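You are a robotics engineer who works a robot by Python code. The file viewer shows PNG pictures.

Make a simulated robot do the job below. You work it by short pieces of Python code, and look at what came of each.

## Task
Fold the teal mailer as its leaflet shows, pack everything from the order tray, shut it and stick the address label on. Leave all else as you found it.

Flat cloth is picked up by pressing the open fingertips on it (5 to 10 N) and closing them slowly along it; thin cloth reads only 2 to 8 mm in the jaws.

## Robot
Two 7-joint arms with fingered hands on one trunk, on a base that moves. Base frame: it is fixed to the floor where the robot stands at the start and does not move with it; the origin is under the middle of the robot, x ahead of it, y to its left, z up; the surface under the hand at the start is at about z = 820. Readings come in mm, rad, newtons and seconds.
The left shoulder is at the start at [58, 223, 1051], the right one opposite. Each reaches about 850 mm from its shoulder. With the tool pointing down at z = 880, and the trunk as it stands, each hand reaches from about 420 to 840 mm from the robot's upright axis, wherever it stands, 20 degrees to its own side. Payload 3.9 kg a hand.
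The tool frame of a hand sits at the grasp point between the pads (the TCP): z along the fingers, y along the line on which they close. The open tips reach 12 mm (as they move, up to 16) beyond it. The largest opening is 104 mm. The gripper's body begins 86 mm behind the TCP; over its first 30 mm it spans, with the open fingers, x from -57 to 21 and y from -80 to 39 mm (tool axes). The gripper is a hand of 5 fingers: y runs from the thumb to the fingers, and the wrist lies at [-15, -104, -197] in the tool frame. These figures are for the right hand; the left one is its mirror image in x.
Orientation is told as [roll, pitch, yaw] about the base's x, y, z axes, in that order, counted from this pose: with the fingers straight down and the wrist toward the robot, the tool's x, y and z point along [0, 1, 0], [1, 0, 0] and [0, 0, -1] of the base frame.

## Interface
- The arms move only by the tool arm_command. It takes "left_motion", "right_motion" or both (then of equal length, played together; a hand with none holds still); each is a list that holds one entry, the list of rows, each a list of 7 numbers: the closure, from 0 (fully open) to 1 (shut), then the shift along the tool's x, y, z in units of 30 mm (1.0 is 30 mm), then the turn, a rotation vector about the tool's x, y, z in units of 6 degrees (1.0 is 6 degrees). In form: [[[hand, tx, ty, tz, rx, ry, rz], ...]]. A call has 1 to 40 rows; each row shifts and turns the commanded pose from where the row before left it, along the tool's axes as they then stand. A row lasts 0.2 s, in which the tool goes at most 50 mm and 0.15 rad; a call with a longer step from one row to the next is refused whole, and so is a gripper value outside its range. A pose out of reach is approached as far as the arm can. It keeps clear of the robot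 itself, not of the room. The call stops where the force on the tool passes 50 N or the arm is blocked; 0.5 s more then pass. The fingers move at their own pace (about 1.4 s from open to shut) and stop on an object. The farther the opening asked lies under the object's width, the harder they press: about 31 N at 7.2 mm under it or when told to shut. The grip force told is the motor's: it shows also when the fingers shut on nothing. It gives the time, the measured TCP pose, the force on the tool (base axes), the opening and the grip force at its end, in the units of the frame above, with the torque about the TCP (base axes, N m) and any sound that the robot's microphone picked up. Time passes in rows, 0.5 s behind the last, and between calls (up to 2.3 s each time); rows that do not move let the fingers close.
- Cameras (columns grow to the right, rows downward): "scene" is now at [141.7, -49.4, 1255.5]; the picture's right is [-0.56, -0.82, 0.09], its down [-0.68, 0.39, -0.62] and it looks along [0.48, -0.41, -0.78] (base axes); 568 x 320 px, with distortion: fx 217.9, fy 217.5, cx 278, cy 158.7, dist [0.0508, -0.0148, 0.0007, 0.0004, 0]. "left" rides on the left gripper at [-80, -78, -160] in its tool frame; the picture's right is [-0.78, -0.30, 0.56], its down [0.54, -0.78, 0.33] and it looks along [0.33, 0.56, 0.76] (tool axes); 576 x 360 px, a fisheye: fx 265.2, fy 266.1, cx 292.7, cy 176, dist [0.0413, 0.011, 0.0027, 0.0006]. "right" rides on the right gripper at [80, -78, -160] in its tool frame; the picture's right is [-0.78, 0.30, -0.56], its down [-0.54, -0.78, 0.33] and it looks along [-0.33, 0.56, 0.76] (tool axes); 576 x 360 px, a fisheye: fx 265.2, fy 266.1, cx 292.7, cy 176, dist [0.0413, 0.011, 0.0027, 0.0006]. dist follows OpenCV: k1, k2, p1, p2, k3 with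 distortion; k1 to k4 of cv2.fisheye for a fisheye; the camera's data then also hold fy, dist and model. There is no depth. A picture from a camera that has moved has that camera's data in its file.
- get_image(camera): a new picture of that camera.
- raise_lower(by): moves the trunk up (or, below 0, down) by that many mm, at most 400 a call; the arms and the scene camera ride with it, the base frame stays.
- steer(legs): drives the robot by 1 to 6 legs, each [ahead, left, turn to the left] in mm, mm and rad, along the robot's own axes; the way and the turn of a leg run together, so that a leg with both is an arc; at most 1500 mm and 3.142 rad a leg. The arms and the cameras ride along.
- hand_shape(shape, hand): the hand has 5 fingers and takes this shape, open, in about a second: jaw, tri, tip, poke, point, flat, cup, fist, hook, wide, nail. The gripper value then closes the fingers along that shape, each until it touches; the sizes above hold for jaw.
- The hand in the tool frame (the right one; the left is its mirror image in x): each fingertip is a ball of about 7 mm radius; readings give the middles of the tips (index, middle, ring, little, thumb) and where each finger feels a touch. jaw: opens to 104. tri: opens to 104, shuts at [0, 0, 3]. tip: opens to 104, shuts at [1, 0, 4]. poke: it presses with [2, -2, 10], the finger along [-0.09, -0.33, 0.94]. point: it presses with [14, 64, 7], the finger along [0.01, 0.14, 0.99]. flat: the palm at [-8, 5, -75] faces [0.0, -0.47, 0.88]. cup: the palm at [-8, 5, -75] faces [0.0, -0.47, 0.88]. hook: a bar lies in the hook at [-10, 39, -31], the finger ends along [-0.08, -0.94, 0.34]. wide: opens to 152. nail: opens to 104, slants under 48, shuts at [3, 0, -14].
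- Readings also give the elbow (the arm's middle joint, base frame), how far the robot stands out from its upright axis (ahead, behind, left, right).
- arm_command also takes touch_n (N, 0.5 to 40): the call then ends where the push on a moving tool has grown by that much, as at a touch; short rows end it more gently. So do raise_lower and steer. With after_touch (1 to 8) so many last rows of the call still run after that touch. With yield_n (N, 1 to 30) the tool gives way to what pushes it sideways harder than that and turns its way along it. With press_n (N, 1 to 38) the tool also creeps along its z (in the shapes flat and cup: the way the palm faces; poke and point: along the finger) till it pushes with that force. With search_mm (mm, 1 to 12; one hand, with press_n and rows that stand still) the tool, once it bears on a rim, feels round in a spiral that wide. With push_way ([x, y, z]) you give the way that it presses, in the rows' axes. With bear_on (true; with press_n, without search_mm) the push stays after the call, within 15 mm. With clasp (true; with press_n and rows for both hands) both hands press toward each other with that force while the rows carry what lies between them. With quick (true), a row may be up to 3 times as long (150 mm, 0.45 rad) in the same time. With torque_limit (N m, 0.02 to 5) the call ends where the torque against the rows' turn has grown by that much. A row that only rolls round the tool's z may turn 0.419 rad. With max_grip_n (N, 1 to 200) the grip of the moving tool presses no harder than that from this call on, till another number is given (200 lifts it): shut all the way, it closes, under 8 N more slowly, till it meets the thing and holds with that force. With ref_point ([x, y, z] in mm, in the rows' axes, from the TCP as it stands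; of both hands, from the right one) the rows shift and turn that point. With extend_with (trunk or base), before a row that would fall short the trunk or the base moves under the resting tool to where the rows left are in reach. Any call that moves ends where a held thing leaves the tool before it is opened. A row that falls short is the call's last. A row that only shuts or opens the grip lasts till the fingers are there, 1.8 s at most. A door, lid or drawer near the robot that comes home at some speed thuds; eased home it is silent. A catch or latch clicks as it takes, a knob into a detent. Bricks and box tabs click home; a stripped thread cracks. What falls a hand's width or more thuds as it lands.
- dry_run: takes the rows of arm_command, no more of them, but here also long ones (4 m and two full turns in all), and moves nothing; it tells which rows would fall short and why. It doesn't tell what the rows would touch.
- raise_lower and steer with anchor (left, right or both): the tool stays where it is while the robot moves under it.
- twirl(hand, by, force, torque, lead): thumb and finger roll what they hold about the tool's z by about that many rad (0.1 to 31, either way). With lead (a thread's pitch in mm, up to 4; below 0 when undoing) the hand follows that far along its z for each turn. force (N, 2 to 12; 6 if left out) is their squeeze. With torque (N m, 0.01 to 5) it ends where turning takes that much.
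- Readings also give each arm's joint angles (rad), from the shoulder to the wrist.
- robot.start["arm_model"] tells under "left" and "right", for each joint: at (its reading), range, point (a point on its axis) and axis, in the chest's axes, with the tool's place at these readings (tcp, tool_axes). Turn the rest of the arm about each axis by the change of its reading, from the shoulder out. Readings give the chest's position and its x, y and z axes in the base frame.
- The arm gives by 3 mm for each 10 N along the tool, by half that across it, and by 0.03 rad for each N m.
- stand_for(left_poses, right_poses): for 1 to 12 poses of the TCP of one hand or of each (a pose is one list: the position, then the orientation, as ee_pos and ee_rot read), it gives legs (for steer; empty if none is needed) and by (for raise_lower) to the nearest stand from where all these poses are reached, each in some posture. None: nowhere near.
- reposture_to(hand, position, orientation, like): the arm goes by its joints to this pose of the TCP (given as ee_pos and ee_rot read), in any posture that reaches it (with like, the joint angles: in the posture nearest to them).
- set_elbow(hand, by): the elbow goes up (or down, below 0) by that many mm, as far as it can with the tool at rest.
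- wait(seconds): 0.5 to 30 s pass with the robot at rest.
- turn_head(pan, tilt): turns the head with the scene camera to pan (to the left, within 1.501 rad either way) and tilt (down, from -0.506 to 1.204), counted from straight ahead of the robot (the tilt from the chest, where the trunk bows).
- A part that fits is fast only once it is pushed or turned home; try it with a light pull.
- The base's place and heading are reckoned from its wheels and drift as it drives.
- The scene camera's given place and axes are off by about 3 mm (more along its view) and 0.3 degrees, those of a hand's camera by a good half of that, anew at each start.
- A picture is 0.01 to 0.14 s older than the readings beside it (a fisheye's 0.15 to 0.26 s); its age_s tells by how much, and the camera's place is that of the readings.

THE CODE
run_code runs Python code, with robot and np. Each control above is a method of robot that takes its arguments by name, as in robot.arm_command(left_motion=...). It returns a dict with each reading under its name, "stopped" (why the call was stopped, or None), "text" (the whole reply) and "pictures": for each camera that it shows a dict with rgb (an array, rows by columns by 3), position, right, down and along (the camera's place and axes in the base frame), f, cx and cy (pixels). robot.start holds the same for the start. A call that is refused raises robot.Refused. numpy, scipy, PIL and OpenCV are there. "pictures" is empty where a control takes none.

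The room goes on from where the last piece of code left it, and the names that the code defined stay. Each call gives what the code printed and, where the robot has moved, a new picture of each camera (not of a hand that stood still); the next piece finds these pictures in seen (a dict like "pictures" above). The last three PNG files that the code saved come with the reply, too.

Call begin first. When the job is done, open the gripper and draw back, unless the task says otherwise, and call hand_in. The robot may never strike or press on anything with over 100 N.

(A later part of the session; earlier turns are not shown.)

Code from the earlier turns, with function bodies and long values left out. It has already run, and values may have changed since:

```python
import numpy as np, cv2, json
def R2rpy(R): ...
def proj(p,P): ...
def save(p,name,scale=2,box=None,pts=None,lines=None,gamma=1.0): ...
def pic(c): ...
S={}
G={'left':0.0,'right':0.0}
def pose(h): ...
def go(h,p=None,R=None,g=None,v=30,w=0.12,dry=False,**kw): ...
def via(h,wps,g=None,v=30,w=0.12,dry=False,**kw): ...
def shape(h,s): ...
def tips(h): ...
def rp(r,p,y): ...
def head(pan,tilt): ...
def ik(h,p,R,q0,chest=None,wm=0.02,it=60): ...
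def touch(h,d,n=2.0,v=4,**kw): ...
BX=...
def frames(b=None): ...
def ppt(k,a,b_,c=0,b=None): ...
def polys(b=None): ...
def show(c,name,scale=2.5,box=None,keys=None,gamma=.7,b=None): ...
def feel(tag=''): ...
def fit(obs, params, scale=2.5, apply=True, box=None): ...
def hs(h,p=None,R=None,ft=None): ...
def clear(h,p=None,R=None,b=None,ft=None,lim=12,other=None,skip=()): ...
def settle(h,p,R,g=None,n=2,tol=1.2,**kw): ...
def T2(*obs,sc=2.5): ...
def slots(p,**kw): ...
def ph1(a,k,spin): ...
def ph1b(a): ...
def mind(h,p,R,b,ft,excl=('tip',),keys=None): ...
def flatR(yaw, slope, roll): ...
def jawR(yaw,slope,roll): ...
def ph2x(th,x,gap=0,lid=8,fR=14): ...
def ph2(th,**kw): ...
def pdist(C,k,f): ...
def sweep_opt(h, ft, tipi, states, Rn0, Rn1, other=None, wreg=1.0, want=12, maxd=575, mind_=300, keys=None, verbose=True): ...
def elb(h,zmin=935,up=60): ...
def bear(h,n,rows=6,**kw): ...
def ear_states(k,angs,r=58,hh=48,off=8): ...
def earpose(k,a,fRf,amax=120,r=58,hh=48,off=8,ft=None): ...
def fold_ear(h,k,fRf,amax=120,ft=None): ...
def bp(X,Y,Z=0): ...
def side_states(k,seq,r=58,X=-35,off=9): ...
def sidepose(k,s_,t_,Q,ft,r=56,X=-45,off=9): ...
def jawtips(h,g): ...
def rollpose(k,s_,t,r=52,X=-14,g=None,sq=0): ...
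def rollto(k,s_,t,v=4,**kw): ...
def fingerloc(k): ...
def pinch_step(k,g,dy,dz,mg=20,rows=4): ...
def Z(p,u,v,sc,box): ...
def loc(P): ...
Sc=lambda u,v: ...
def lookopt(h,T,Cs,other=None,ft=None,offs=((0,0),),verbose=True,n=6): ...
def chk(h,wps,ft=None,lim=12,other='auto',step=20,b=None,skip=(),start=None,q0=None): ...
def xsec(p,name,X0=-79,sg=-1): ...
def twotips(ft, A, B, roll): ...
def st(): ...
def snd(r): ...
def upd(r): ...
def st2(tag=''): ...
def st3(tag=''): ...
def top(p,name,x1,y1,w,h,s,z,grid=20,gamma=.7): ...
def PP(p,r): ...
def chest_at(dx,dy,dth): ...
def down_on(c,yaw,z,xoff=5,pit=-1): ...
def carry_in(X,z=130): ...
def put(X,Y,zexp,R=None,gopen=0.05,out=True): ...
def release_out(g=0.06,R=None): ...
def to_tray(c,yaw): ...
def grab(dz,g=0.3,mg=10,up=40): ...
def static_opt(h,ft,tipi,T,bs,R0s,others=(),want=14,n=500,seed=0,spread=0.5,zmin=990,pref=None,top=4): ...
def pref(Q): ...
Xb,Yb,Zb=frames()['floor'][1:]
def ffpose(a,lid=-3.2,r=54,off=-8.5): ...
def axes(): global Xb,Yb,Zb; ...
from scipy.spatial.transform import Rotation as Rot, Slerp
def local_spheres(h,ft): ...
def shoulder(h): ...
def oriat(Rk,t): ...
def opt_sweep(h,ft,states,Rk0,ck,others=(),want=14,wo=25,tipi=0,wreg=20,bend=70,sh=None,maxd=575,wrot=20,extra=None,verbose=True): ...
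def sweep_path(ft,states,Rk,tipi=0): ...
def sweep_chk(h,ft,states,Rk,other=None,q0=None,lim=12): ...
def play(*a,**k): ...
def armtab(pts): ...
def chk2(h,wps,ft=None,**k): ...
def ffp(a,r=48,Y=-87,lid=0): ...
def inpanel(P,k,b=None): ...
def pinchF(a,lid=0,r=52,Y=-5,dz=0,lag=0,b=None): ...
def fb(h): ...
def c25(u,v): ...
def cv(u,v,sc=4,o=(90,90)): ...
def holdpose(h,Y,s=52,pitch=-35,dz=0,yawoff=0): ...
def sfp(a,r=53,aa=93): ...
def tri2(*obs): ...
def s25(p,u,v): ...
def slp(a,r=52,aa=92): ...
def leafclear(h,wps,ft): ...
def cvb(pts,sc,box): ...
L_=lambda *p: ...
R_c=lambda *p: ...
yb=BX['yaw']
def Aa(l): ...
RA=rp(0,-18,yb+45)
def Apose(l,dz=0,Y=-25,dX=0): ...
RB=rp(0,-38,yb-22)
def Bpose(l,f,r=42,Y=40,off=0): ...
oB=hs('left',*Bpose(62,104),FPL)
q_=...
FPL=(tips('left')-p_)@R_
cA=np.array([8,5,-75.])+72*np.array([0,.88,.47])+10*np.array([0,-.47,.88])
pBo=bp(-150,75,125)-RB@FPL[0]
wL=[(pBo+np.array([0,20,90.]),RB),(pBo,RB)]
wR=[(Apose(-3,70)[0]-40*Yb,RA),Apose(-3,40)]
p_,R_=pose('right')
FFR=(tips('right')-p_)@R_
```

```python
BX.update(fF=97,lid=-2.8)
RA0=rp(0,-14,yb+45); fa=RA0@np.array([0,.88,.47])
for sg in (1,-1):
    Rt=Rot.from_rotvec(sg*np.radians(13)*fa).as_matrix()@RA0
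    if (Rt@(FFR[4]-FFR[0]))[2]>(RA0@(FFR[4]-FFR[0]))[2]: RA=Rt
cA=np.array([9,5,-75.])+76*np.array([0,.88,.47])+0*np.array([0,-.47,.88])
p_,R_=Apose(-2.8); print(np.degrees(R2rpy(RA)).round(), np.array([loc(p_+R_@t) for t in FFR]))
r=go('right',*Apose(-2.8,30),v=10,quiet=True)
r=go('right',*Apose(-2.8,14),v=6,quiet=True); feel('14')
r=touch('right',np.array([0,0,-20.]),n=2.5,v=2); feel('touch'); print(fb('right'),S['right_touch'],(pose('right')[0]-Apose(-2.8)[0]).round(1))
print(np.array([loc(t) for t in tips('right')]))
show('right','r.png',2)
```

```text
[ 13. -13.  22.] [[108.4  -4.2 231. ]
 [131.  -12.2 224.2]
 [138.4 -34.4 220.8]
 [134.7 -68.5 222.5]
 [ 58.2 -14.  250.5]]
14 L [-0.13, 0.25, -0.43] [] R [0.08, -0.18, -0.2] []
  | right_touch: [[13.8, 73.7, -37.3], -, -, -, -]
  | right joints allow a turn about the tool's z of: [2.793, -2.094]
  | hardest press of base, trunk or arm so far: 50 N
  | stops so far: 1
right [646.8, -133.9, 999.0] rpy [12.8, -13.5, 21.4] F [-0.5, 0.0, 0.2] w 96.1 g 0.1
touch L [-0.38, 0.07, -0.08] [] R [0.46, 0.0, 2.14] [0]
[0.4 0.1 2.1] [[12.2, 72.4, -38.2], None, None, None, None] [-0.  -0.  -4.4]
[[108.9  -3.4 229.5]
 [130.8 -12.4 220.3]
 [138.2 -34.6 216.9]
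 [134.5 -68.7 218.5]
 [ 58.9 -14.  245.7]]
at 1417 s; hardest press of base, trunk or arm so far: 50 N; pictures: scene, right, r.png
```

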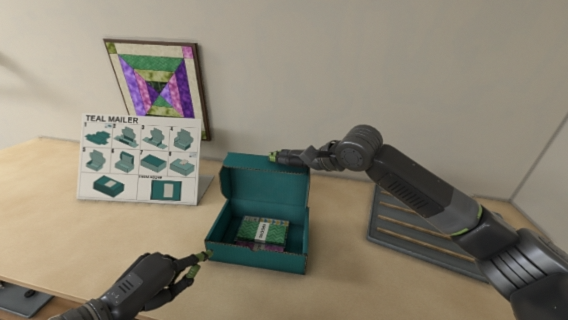

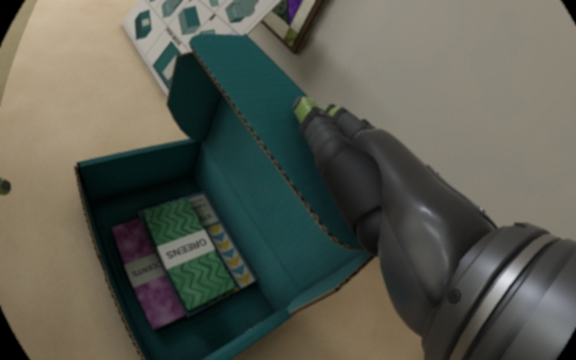

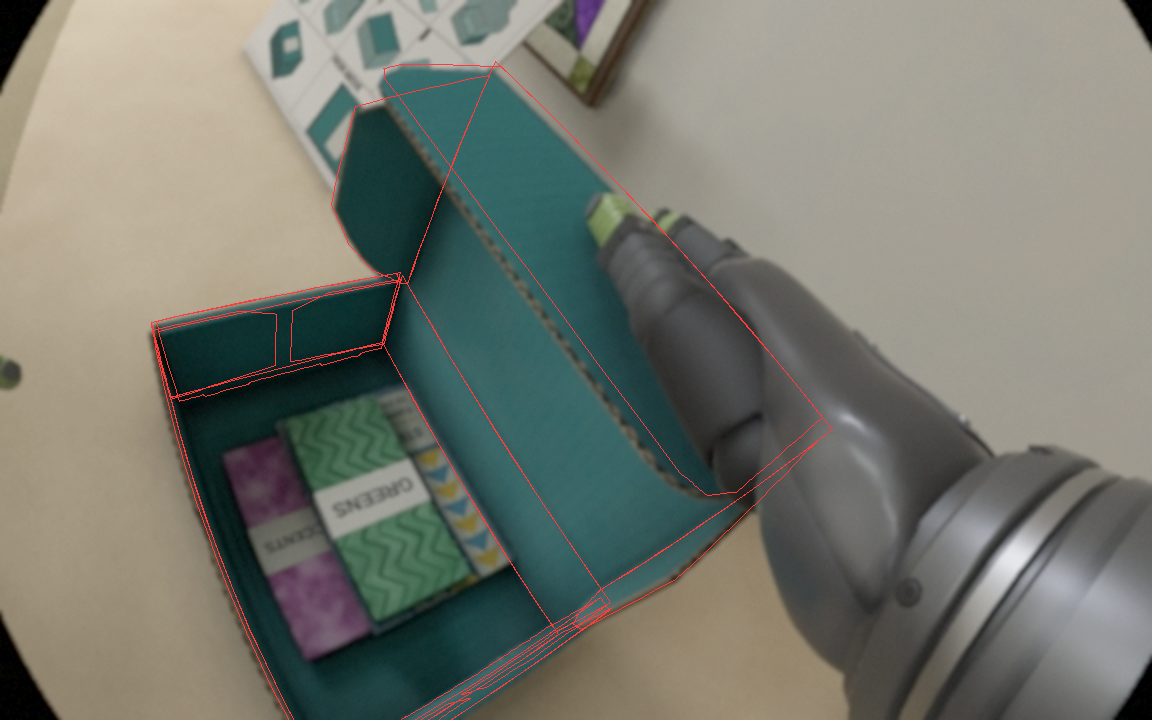

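```python
for ls in ((0,4,8),(12,16),(20,25)):
    r=via('right',[Apose(l,-7) for l in ls],v=6,quiet=True); print(ls[-1],fb('right'),S['right_touch'],r['stopped'])
    if np.linalg.norm(fb('right'))>9: break
l=ls[-1]
show('left','l.png',3,box=(190,0,480,270),b=dict(BX,lid=l,fF=98)); show('right','r.png',2,b=dict(BX,lid=l,fF=98))
```

```text
8 [0.4 0.1 2.1] [[13.6, 70.3, -41.5], None, None, None, None] None
16 [0.4 0.1 2.1] [[13.7, 71.0, -39.4], None, None, None, None] None
25 [0.4 0.1 2.1] [[13.7, 71.5, -41.4], None, None, None, None] None
at 1421 s; hardest press of base, trunk or arm so far: 50 N; pictures: scene, right, l.png, r.png
```

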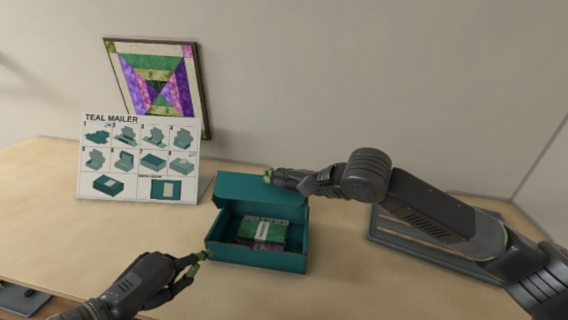

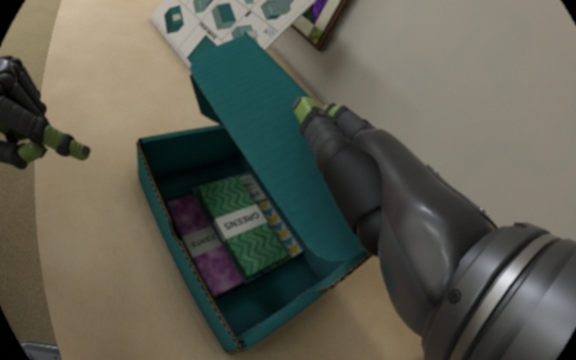

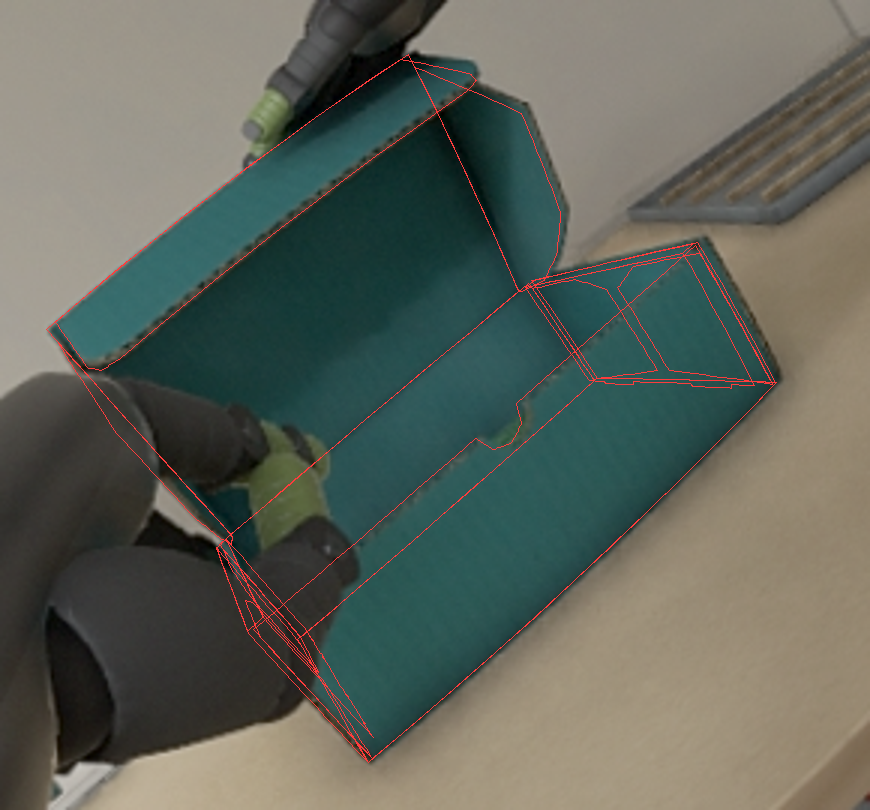

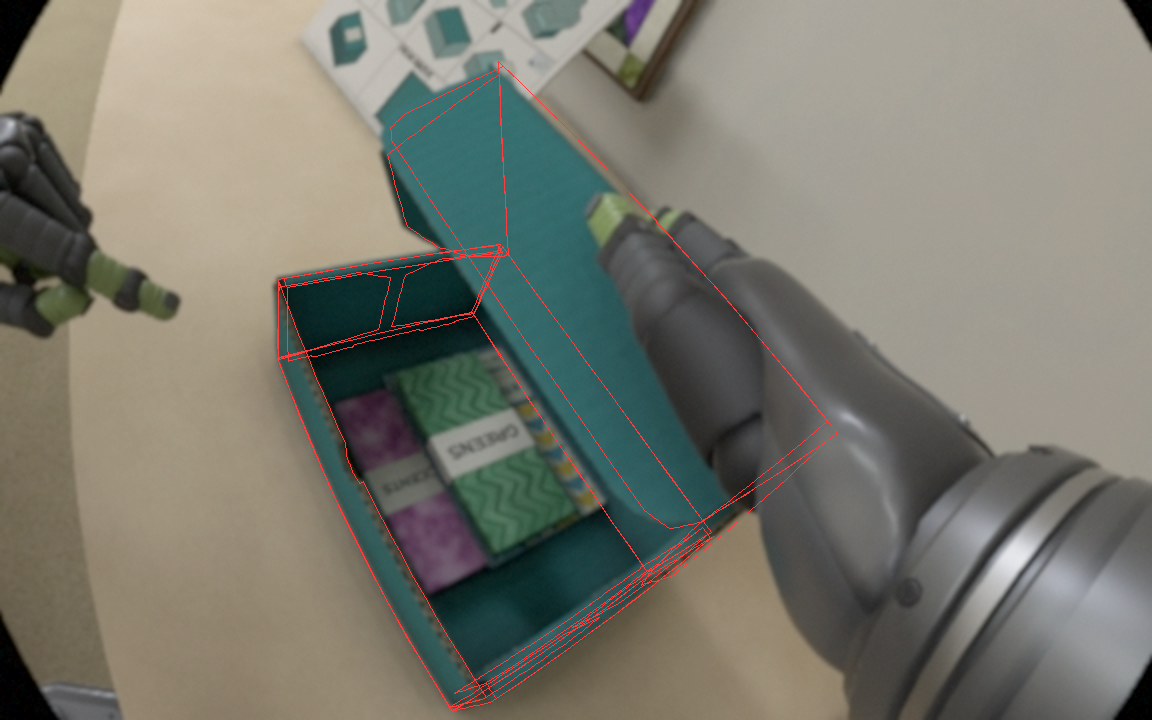

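```python
feel(25); print(fb('right'))
for l in (30,35,40,45,50):
    r=via('right',[Apose(l,-7)],v=4,quiet=True); feel(l); print('   ',fb('right'),S['right_touch'])
    if np.linalg.norm(fb('right'))>7: break
show('left','l.png',3,box=(190,0,480,270),b=dict(BX,lid=l,fF=98)); show('right','r.png',2,b=dict(BX,lid=l,fF=98))
```

```text
25 L [0.04, -0.03, -0.1] [] R [0.76, -0.19, 2.0] [0]
[0.8 0.  2. ]
30 L [-0.18, -0.32, 0.07] [] R [0.32, -0.56, 2.04] [0]
    [ 0.5 -0.4  2. ] [[13.8, 70.0, -42.6], None, None, None, None]
35 L [0.01, 0.08, -0.05] [] R [0.23, 0.58, 2.47] [0]
    [0.  0.6 2.5] [[10.1, 58.7, -42.6], None, None, None, None]
40 L [-0.22, 0.08, -0.25] [] R [0.6, 0.0, 1.7] [0]
    [0.6 0.2 1.7] [[12.7, 66.3, -44.0], None, None, None, None]
45 L [-0.11, 0.35, 0.04] [] R [0.33, -0.44, 0.96] [0]
    [ 0.4 -0.3  1. ] [[12.9, 67.5, -46.1], None, None, None, None]
50 L [0.25, -0.19, 0.1] [] R [1.03, -0.41, 1.07] [0]
    [ 1.1 -0.1  1.1] [[12.5, 92.5, -20.7], None, None, None, None]
at 1431 s; hardest press of base, trunk or arm so far: 50 N; pictures: scene, right, l.png, r.png
```

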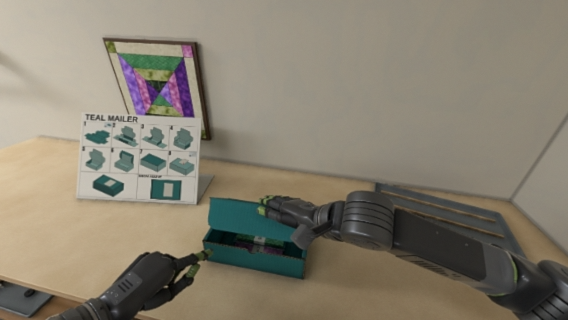

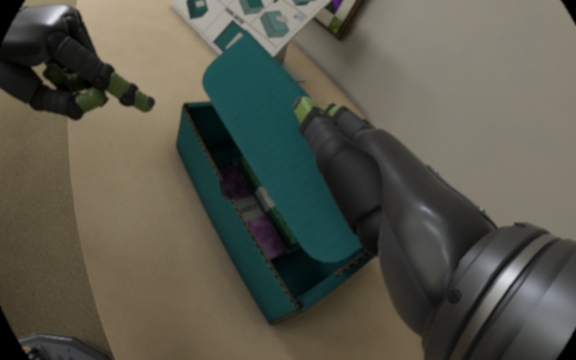

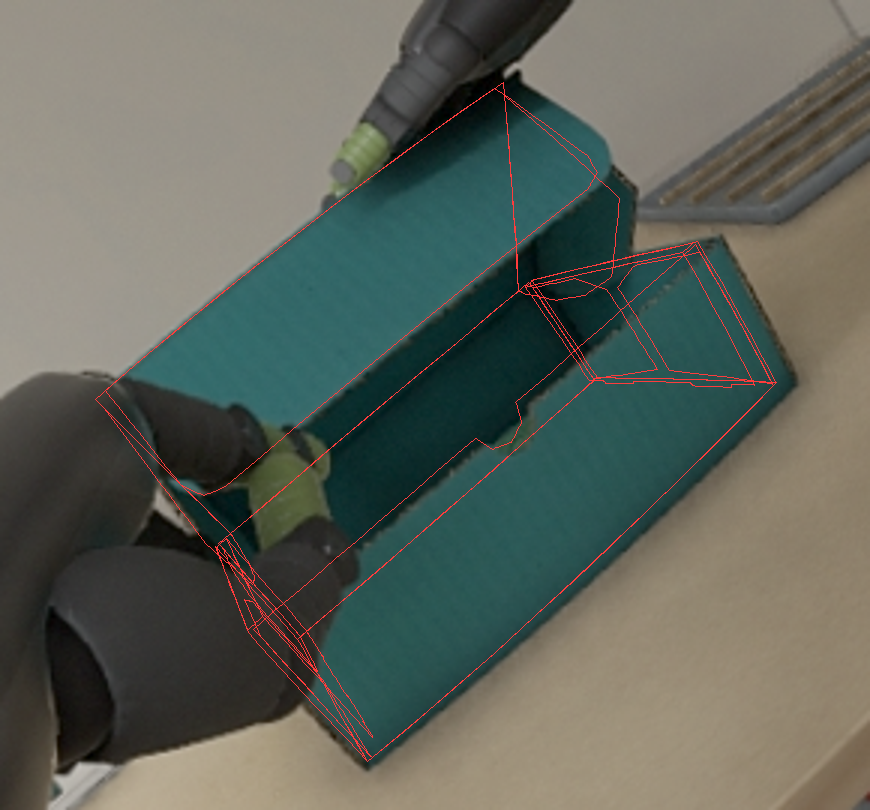

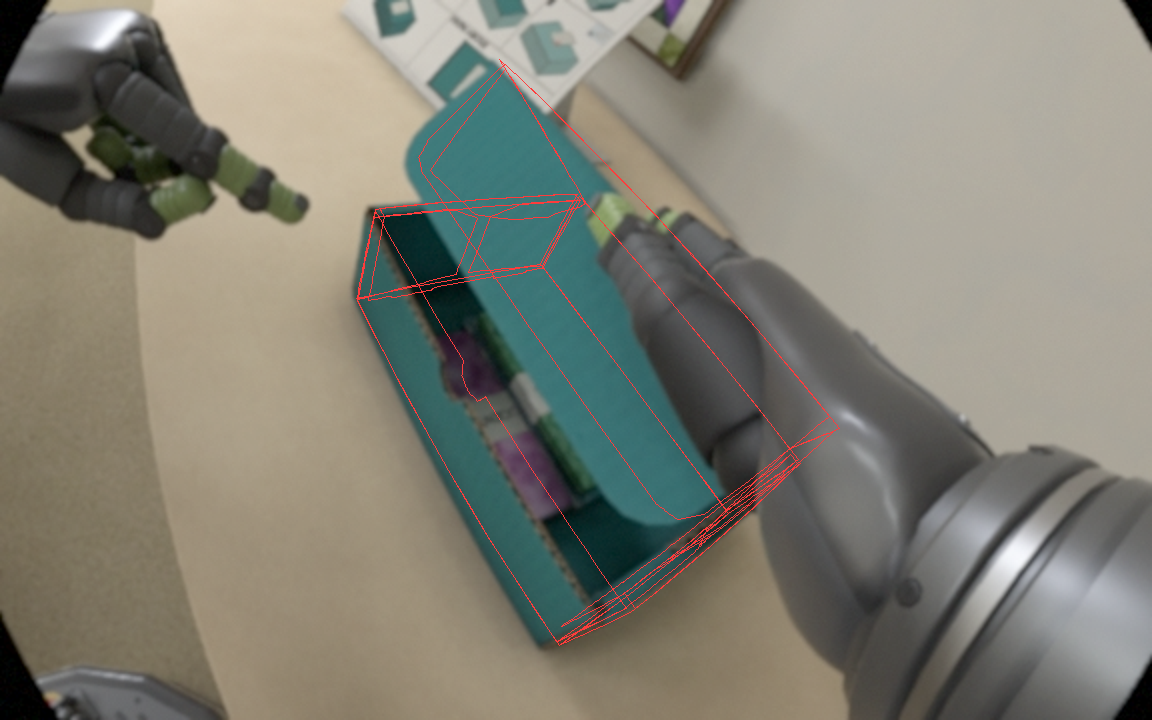

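```python
PL_=pic('left'); PR_=pic('right'); PS_=pic('scene')
bl=(190,0,480,270); L_=lambda *p: cvb(p,3,bl)
BX.update(lid=49,fF=98)
obs=[(PL_,'F',(76,-123.5),L_((722,238))),(PL_,'floor',(-82.5,-126),L_((797,383))),(PL_,'floor',(-82.5,126),L_((367,769))),(PL_,'lid',(162,-114.5),L_((519,73))),(PL_,'fR',(66,70),L_((635,252))),(PL_,'fR',(66,128),L_((637,190))),
(PL_,'fF',((67,-96),(67,96)),L_((330,410),(450,310),(560,220))),(PL_,'lid',((162,114.5),(162,-114.5)),L_((150,348),(250,266))),(PL_,'F',((76,11),(76,123.5)),L_((380,538),(450,473))),(PL_,'F',((76,-11),(76,-123.5)),L_((580,365),(660,294))),
(PR_,'F',(76,123.5),[(369,208)]),(PR_,'floor',(-82.5,-126),[(541,647)]),(PR_,'floor',(-82.5,126),[(353,292)]),(PR_,'F',(76,-123.5),[(597,615)]),(PR_,'fF',((67,-96),(67,96)),[(430,217),(500,328),(570,442)]),(PR_,'lid',(162,114.5),[(487,70)])]
fit(obs,['x','y','yaw','lid','fF'],scale=2); axes()
save(PS_,'s.png',7,box=(185,180,330,295),gamma=0.6); show(PL_,'l.png',3,box=bl); show(PR_,'r.png',2)
```

```text
{'x': 614.4, 'y': -59.9, 'yaw': -19.7, 'lid': 50.8, 'fF': 95.5} res px [-2.9, 1.7, -0.5, 0.9, -0.4, -0.1, 0.2, 0.3, -1.8, 7.6, 0.5, 2.4, -1.0, -0.5, 0.1, -2.2, -2.2, -2.7, -1.2, 1.7, 1.2, -0.1, 1.2, -2.7, 4.9, -1.2, 2.5, 1.0, 3.7, -1.2, 0.1, -0.4, 1.2, -4.6]
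at 1431 s; hardest press of base, trunk or arm so far: 50 N; pictures: s.png, l.png, r.png
```

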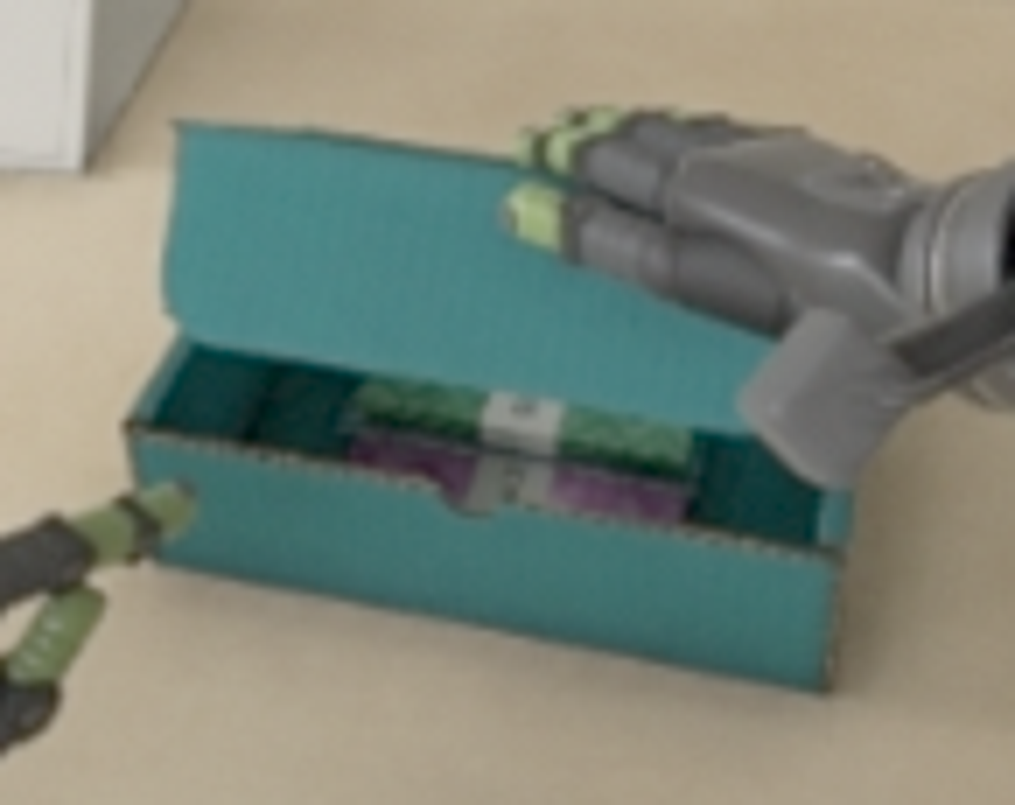

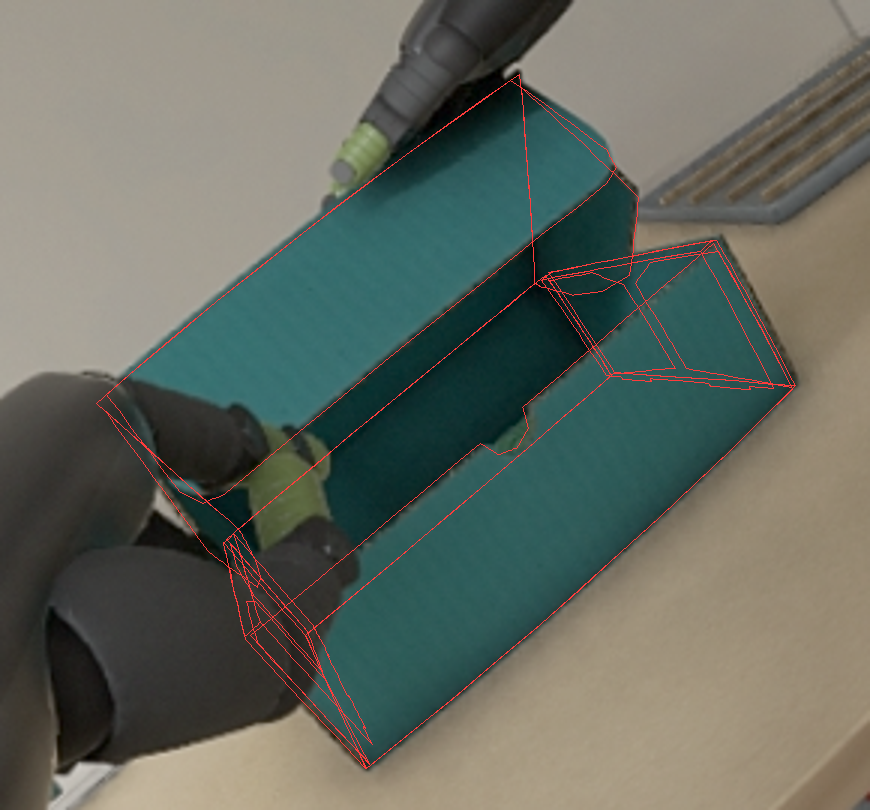

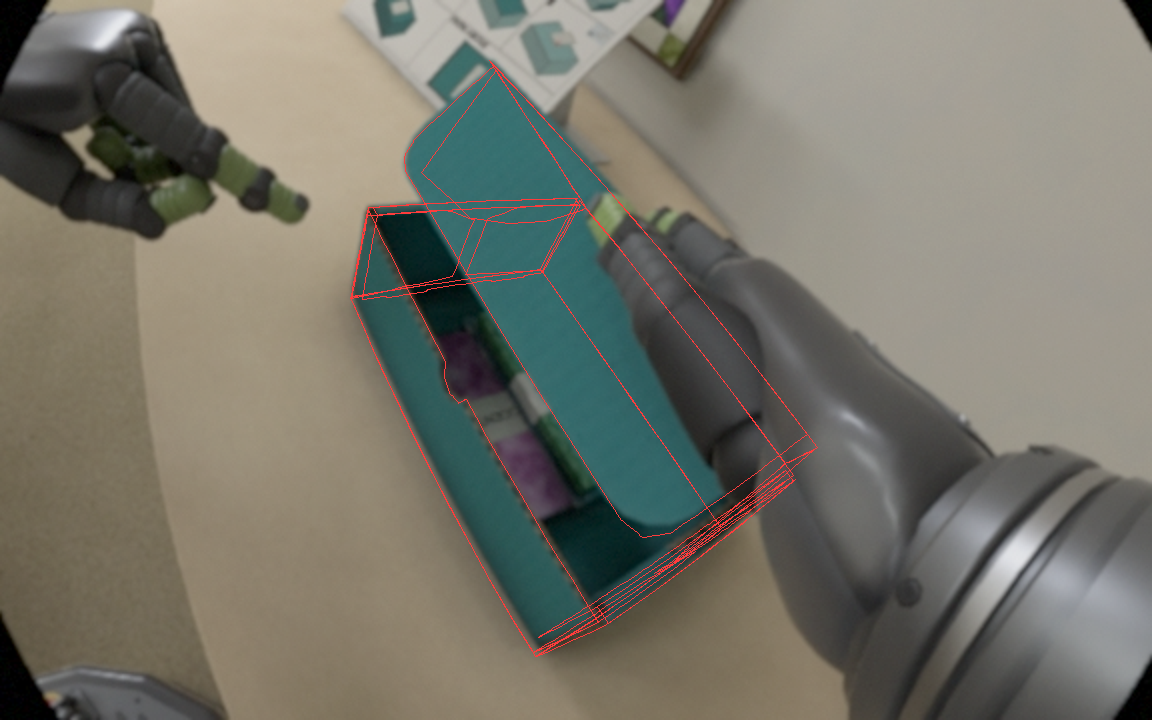

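```python
p_,R_=pose('right'); FFR=(tips('right')-p_)@R_; RA=R_.copy()
print([inpanel(t,'lid') for t in tips('right')])
aA,YA,cA0=inpanel(tips('right')[0],'lid')
def Apose2(l,a=None,pen=1.0,R=None):
    R=RA if R is None else R
    b=dict(BX,lid=l); p=ppt('lid',aA if a is None else a,YA,-30,b)-R@FFR[0]; n=frames(b)['lid'][3]
    c=max(inpanel(p+R@t,'lid',b)[2] for t in FFR[:4])
    return p+n*(-8.25+pen-c),R
print('now vs model',(Apose2(BX['lid'])[0]-p_).round(1))
for l in (56,62):
    r=via('right',[Apose2(l)],v=4,quiet=True); feel(l); print('   ',fb('right'),S['right_touch'])
BX.update(lid=62)
p_,R_=pose('left'); FPL=(tips('left')-p_)@R_; RB=rp(0,-38,BX['yaw']-20)
wL=[Bpose(62,96,r=38,Y=38,off=14)]
chk2('left',wL,FPL,lim=10,other=hs('right',ft=FFR))
r=via('left',wL,v=10,quiet=True)
PL_=pic('left'); PR_=pic('right'); show(PL_,'l.png',2); show(PR_,'r.png',2)
```

```text
[array([133.8,  -4. ,  -6.3]), array([110.1, -11.5, -15. ]), array([102.6, -32.9, -18.5]), array([105.3, -67.2, -18.5]), array([183.1, -15.8,   9.4])]
now vs model [ 0.6 -0.2  0.7]
56 L [0.33, 0.19, 0.05] [] R [0.52, 0.08, 1.07] [0]
    [0.5 0.3 1.1] [[12.2, 77.2, -27.6], None, None, None, None]
62 L [-0.32, -0.32, 0.22] [] R [0.76, 0.37, 1.99] [0]
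    [0.6 0.6 2. ] [[12.9, 93.0, -19.6], None, None, None, None]
n 4 ik worst 0.0 margin 0.11 elbow zmin 985 end elbow [243. 469. 985.]
   arm-table clearance min 126
at 1438 s; hardest press of base, trunk or arm so far: 50 N; pictures: scene, right, left, l.png, r.png
```

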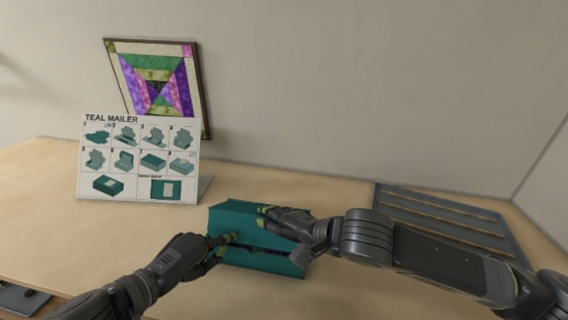

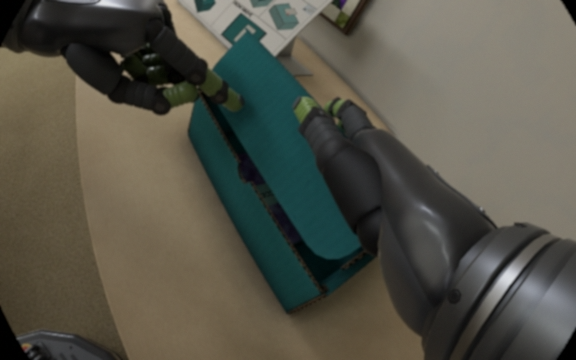

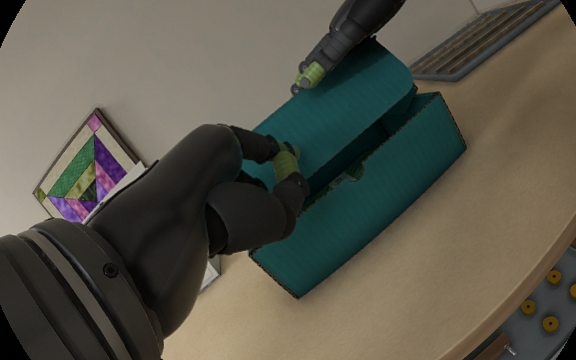

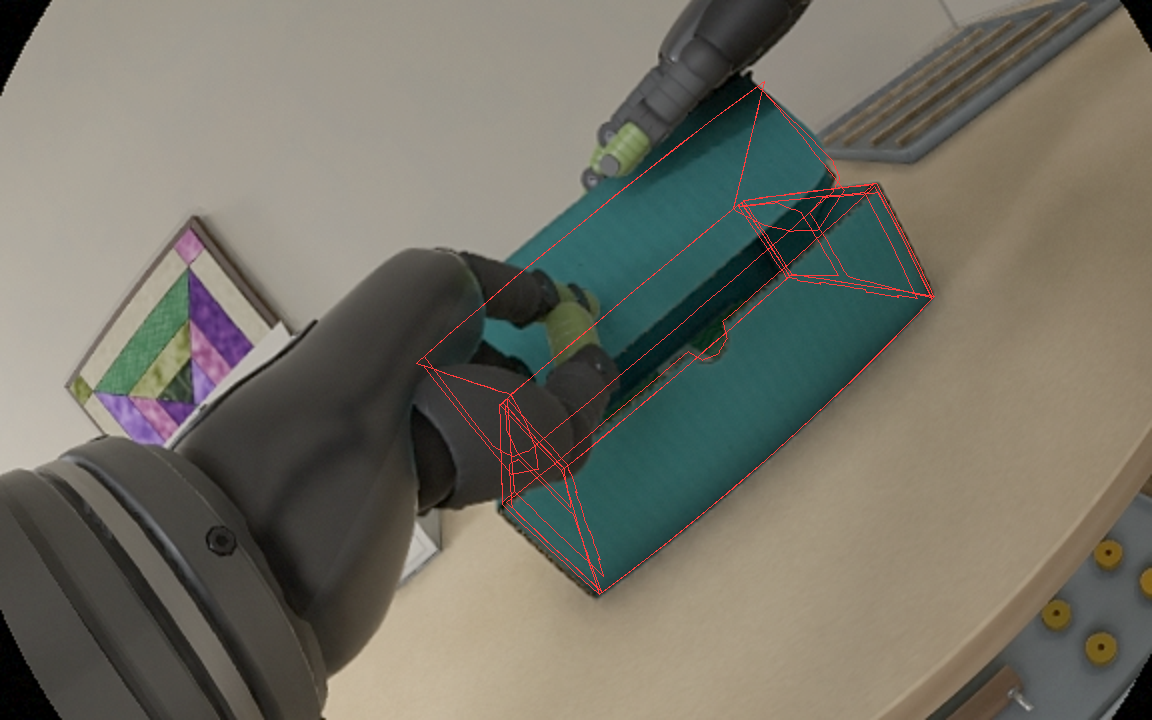

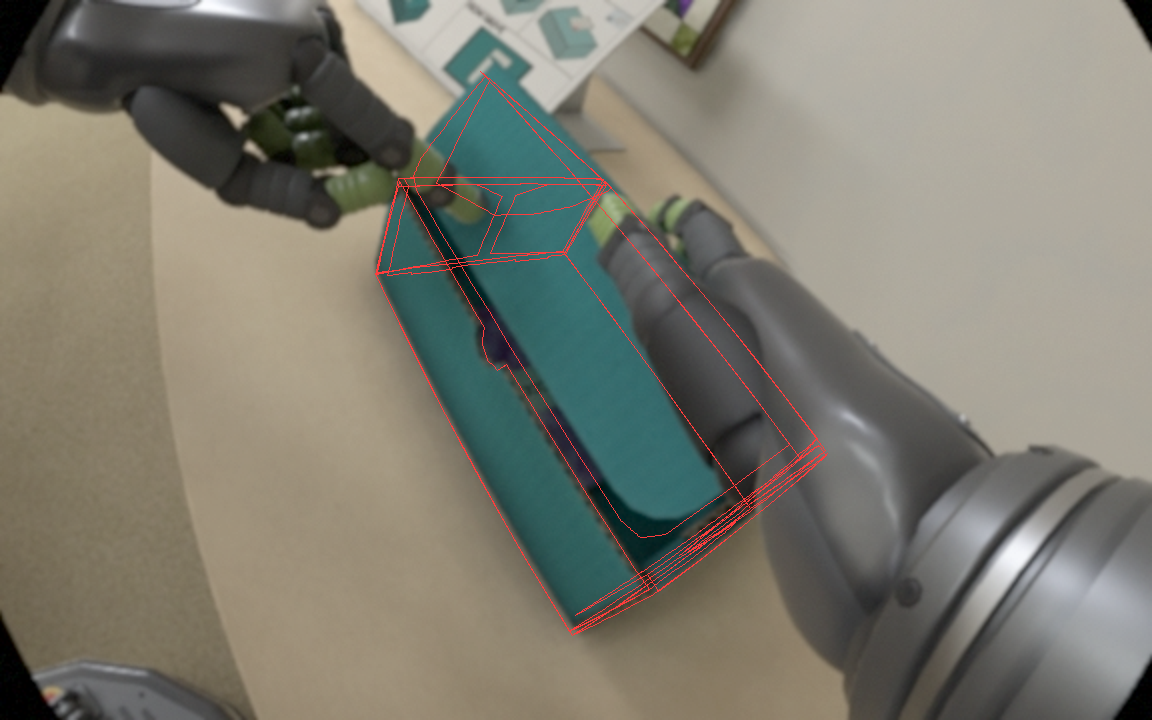

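```python
obs=[(PL_,'F',(76,-123.5),[(881,183)]),(PL_,'floor',(-82.5,-126),[(934,297)]),(PL_,'floor',(-82.5,126),[(598,597)]),(PL_,'F',(76,123.5),[(498,510)]),(PL_,'lid',(162,-114.5),[(750,72)]),
(PL_,'fF',((67,-96),(67,96)),[(640,338),(720,268),(790,204)]),(PL_,'lid',((162,114.5),(162,-114.5)),[(520,248),(570,206)]),
(PR_,'floor',(-82.5,-126),[(577,627)]),(PR_,'floor',(-82.5,126),[(377,270)]),(PR_,'F',(76,-123.5),[(651,586)]),(PR_,'fF',((67,-96),(67,96)),[(470,267),(530,365),(585,458)]),(PR_,'lid',(162,114.5),[(487,74)]),(PR_,'F',((76,-11),(76,-123.5)),[(545,425),(600,512)])]
fit(obs,['x','y','yaw','lid','fF'],scale=2); axes()
lagA=62-BX['lid']; print('lag',lagA)
r=via('right',[Apose2(63+lagA)],v=3,quiet=True); feel(63); print('   ',fb('right'),S['right_touch'])
r=via('left',[Bpose(63,96,r=38,Y=38,off=4)],v=5,quiet=True); feel('near')
r=via('left',[Bpose(63,106,r=38,Y=38)],v=2,quiet=True); feel('push'); print(fb('left'),fb('right'),inpanel(tips('left')[0],'fF',dict(BX,lid=63,fF=105)))
PL_=pic('left'); PR_=pic('right'); show(PL_,'l.png',4,box=(230,20,490,310),b=dict(BX,lid=63,fF=105)); show(PR_,'r.png',4,box=(160,20,400,330),b=dict(BX,lid=63,fF=105))
```

```text
{'x': 615.0, 'y': -58.6, 'yaw': -19.4, 'lid': 59.5, 'fF': 89.7} res px [-4.2, 2.3, -0.9, 0.2, 0.0, -0.2, 3.6, -3.0, 1.4, 1.4, -1.4, -0.7, 0.8, -3.2, -3.5, -2.0, 3.0, -1.5, 1.1, -0.8, 0.5, 0.9, 0.3, -1.8, 1.0, -6.7, -0.2, -0.0]
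lag 2.498676092157595
63 L [0.41, -0.59, 0.18] [] R [-0.02, -0.76, 1.09] [0]
    [ 0.2 -0.7  1.1] [[12.1, 92.8, -19.0], None, None, None, None]
near L [-0.22, 0.03, 0.27] [] R [0.6, -0.02, 0.76] [0]
push L [-2.13, 1.17, -0.03] [0] R [1.15, -0.68, 1.27] [0]
[-2.4  0.4 -0. ] [ 1.3 -0.3  1.3] [29.5 37.1 -9.5]
at 1443 s; hardest press of base, trunk or arm so far: 50 N; pictures: scene, right, left, l.png, r.png
```

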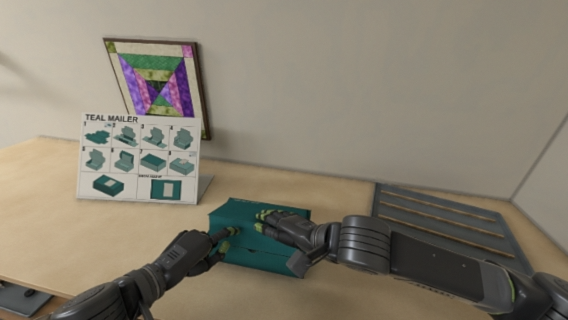

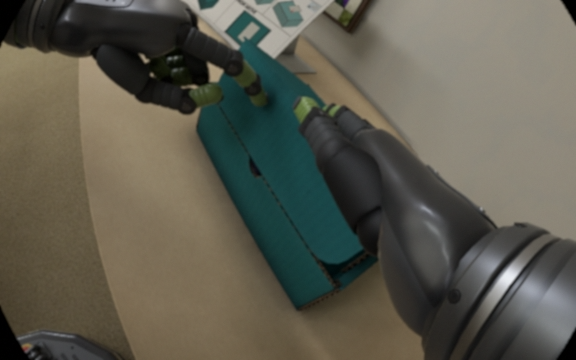

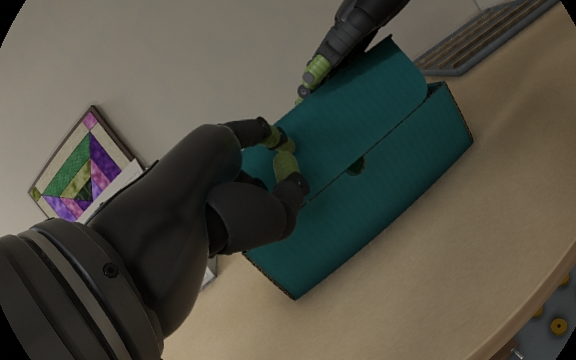

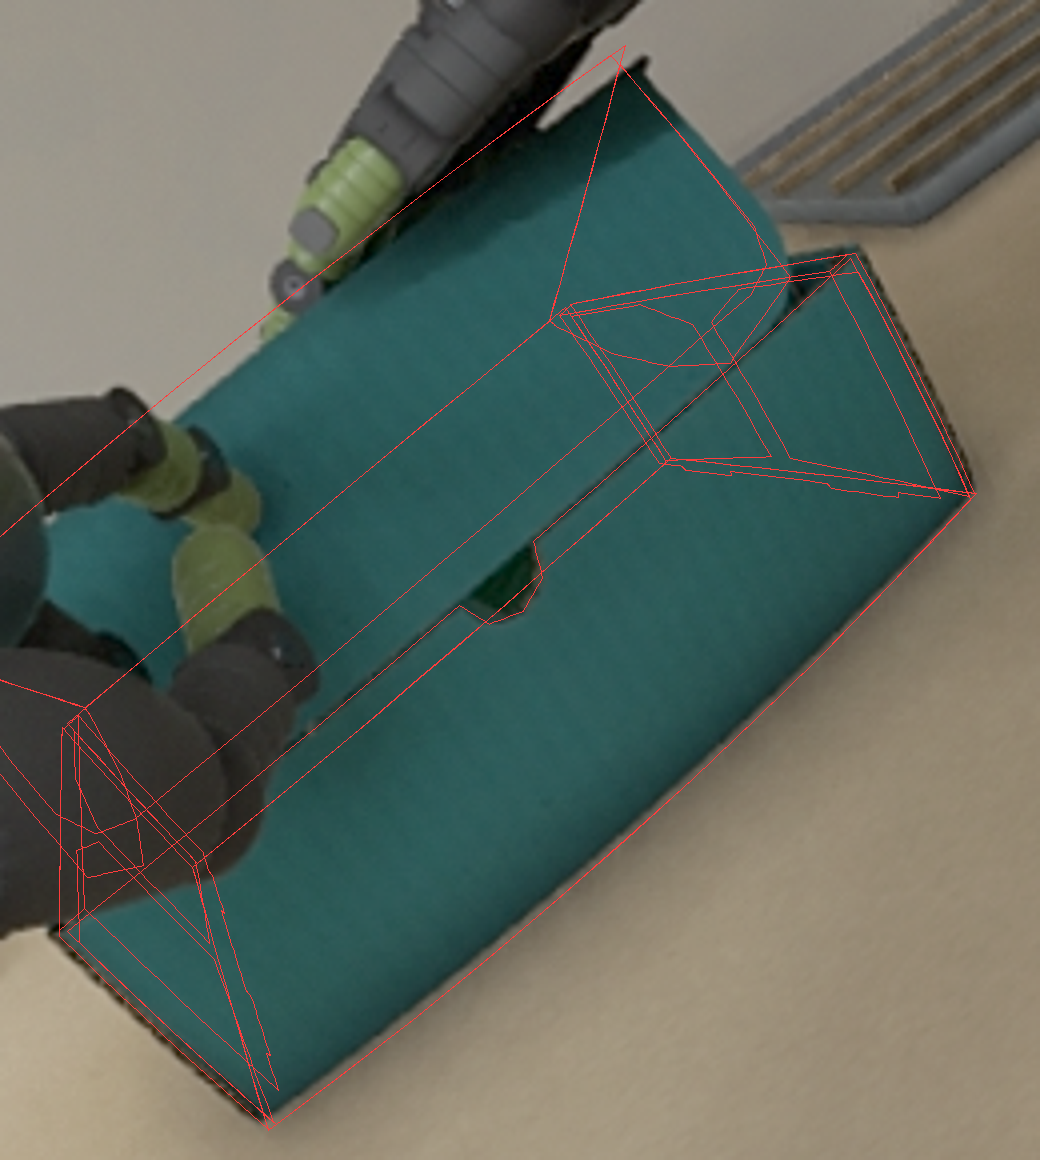

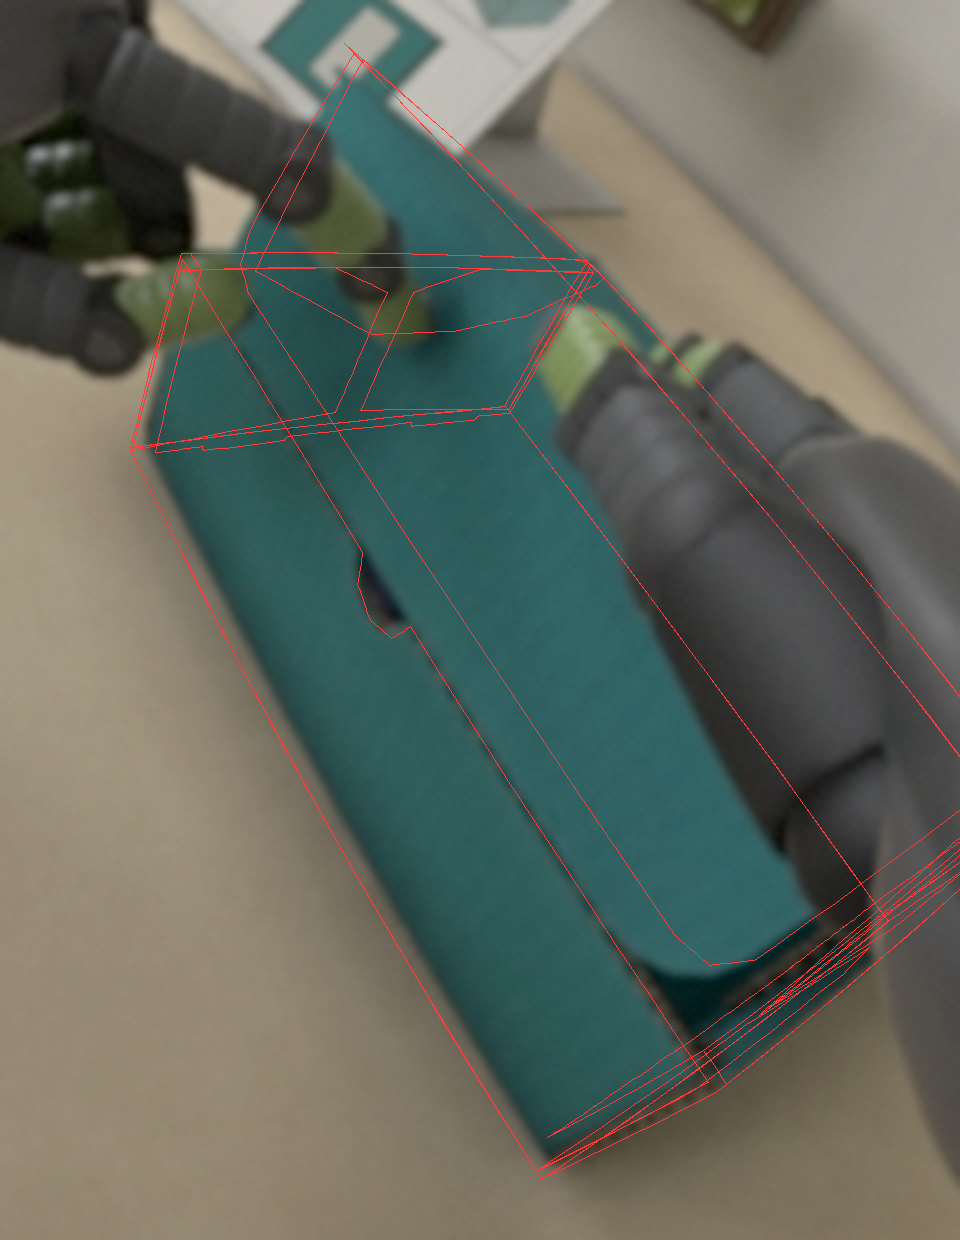

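```python
PL_=pic('left'); PR_=pic('right'); head(-0.1,0.75); PS_=pic('scene')
save(PR_,'r.png',8,box=(235,140,385,320),gamma=0.55); save(PL_,'l.png',7,box=(290,60,480,220),gamma=0.55)
c_=proj(PS_,bp(-82,0,76)); c_=np.ravel(c_); print(c_)
save(PS_,'s.png',9,box=(int(c_[0]-65),int(c_[1]-50),int(c_[0]+65),int(c_[1]+40)),gamma=0.55)
```

```text
[264.33613698 157.00025002]
at 1445 s; hardest press of base, trunk or arm so far: 50 N; pictures: scene, right, left, r.png, l.png, s.png
```

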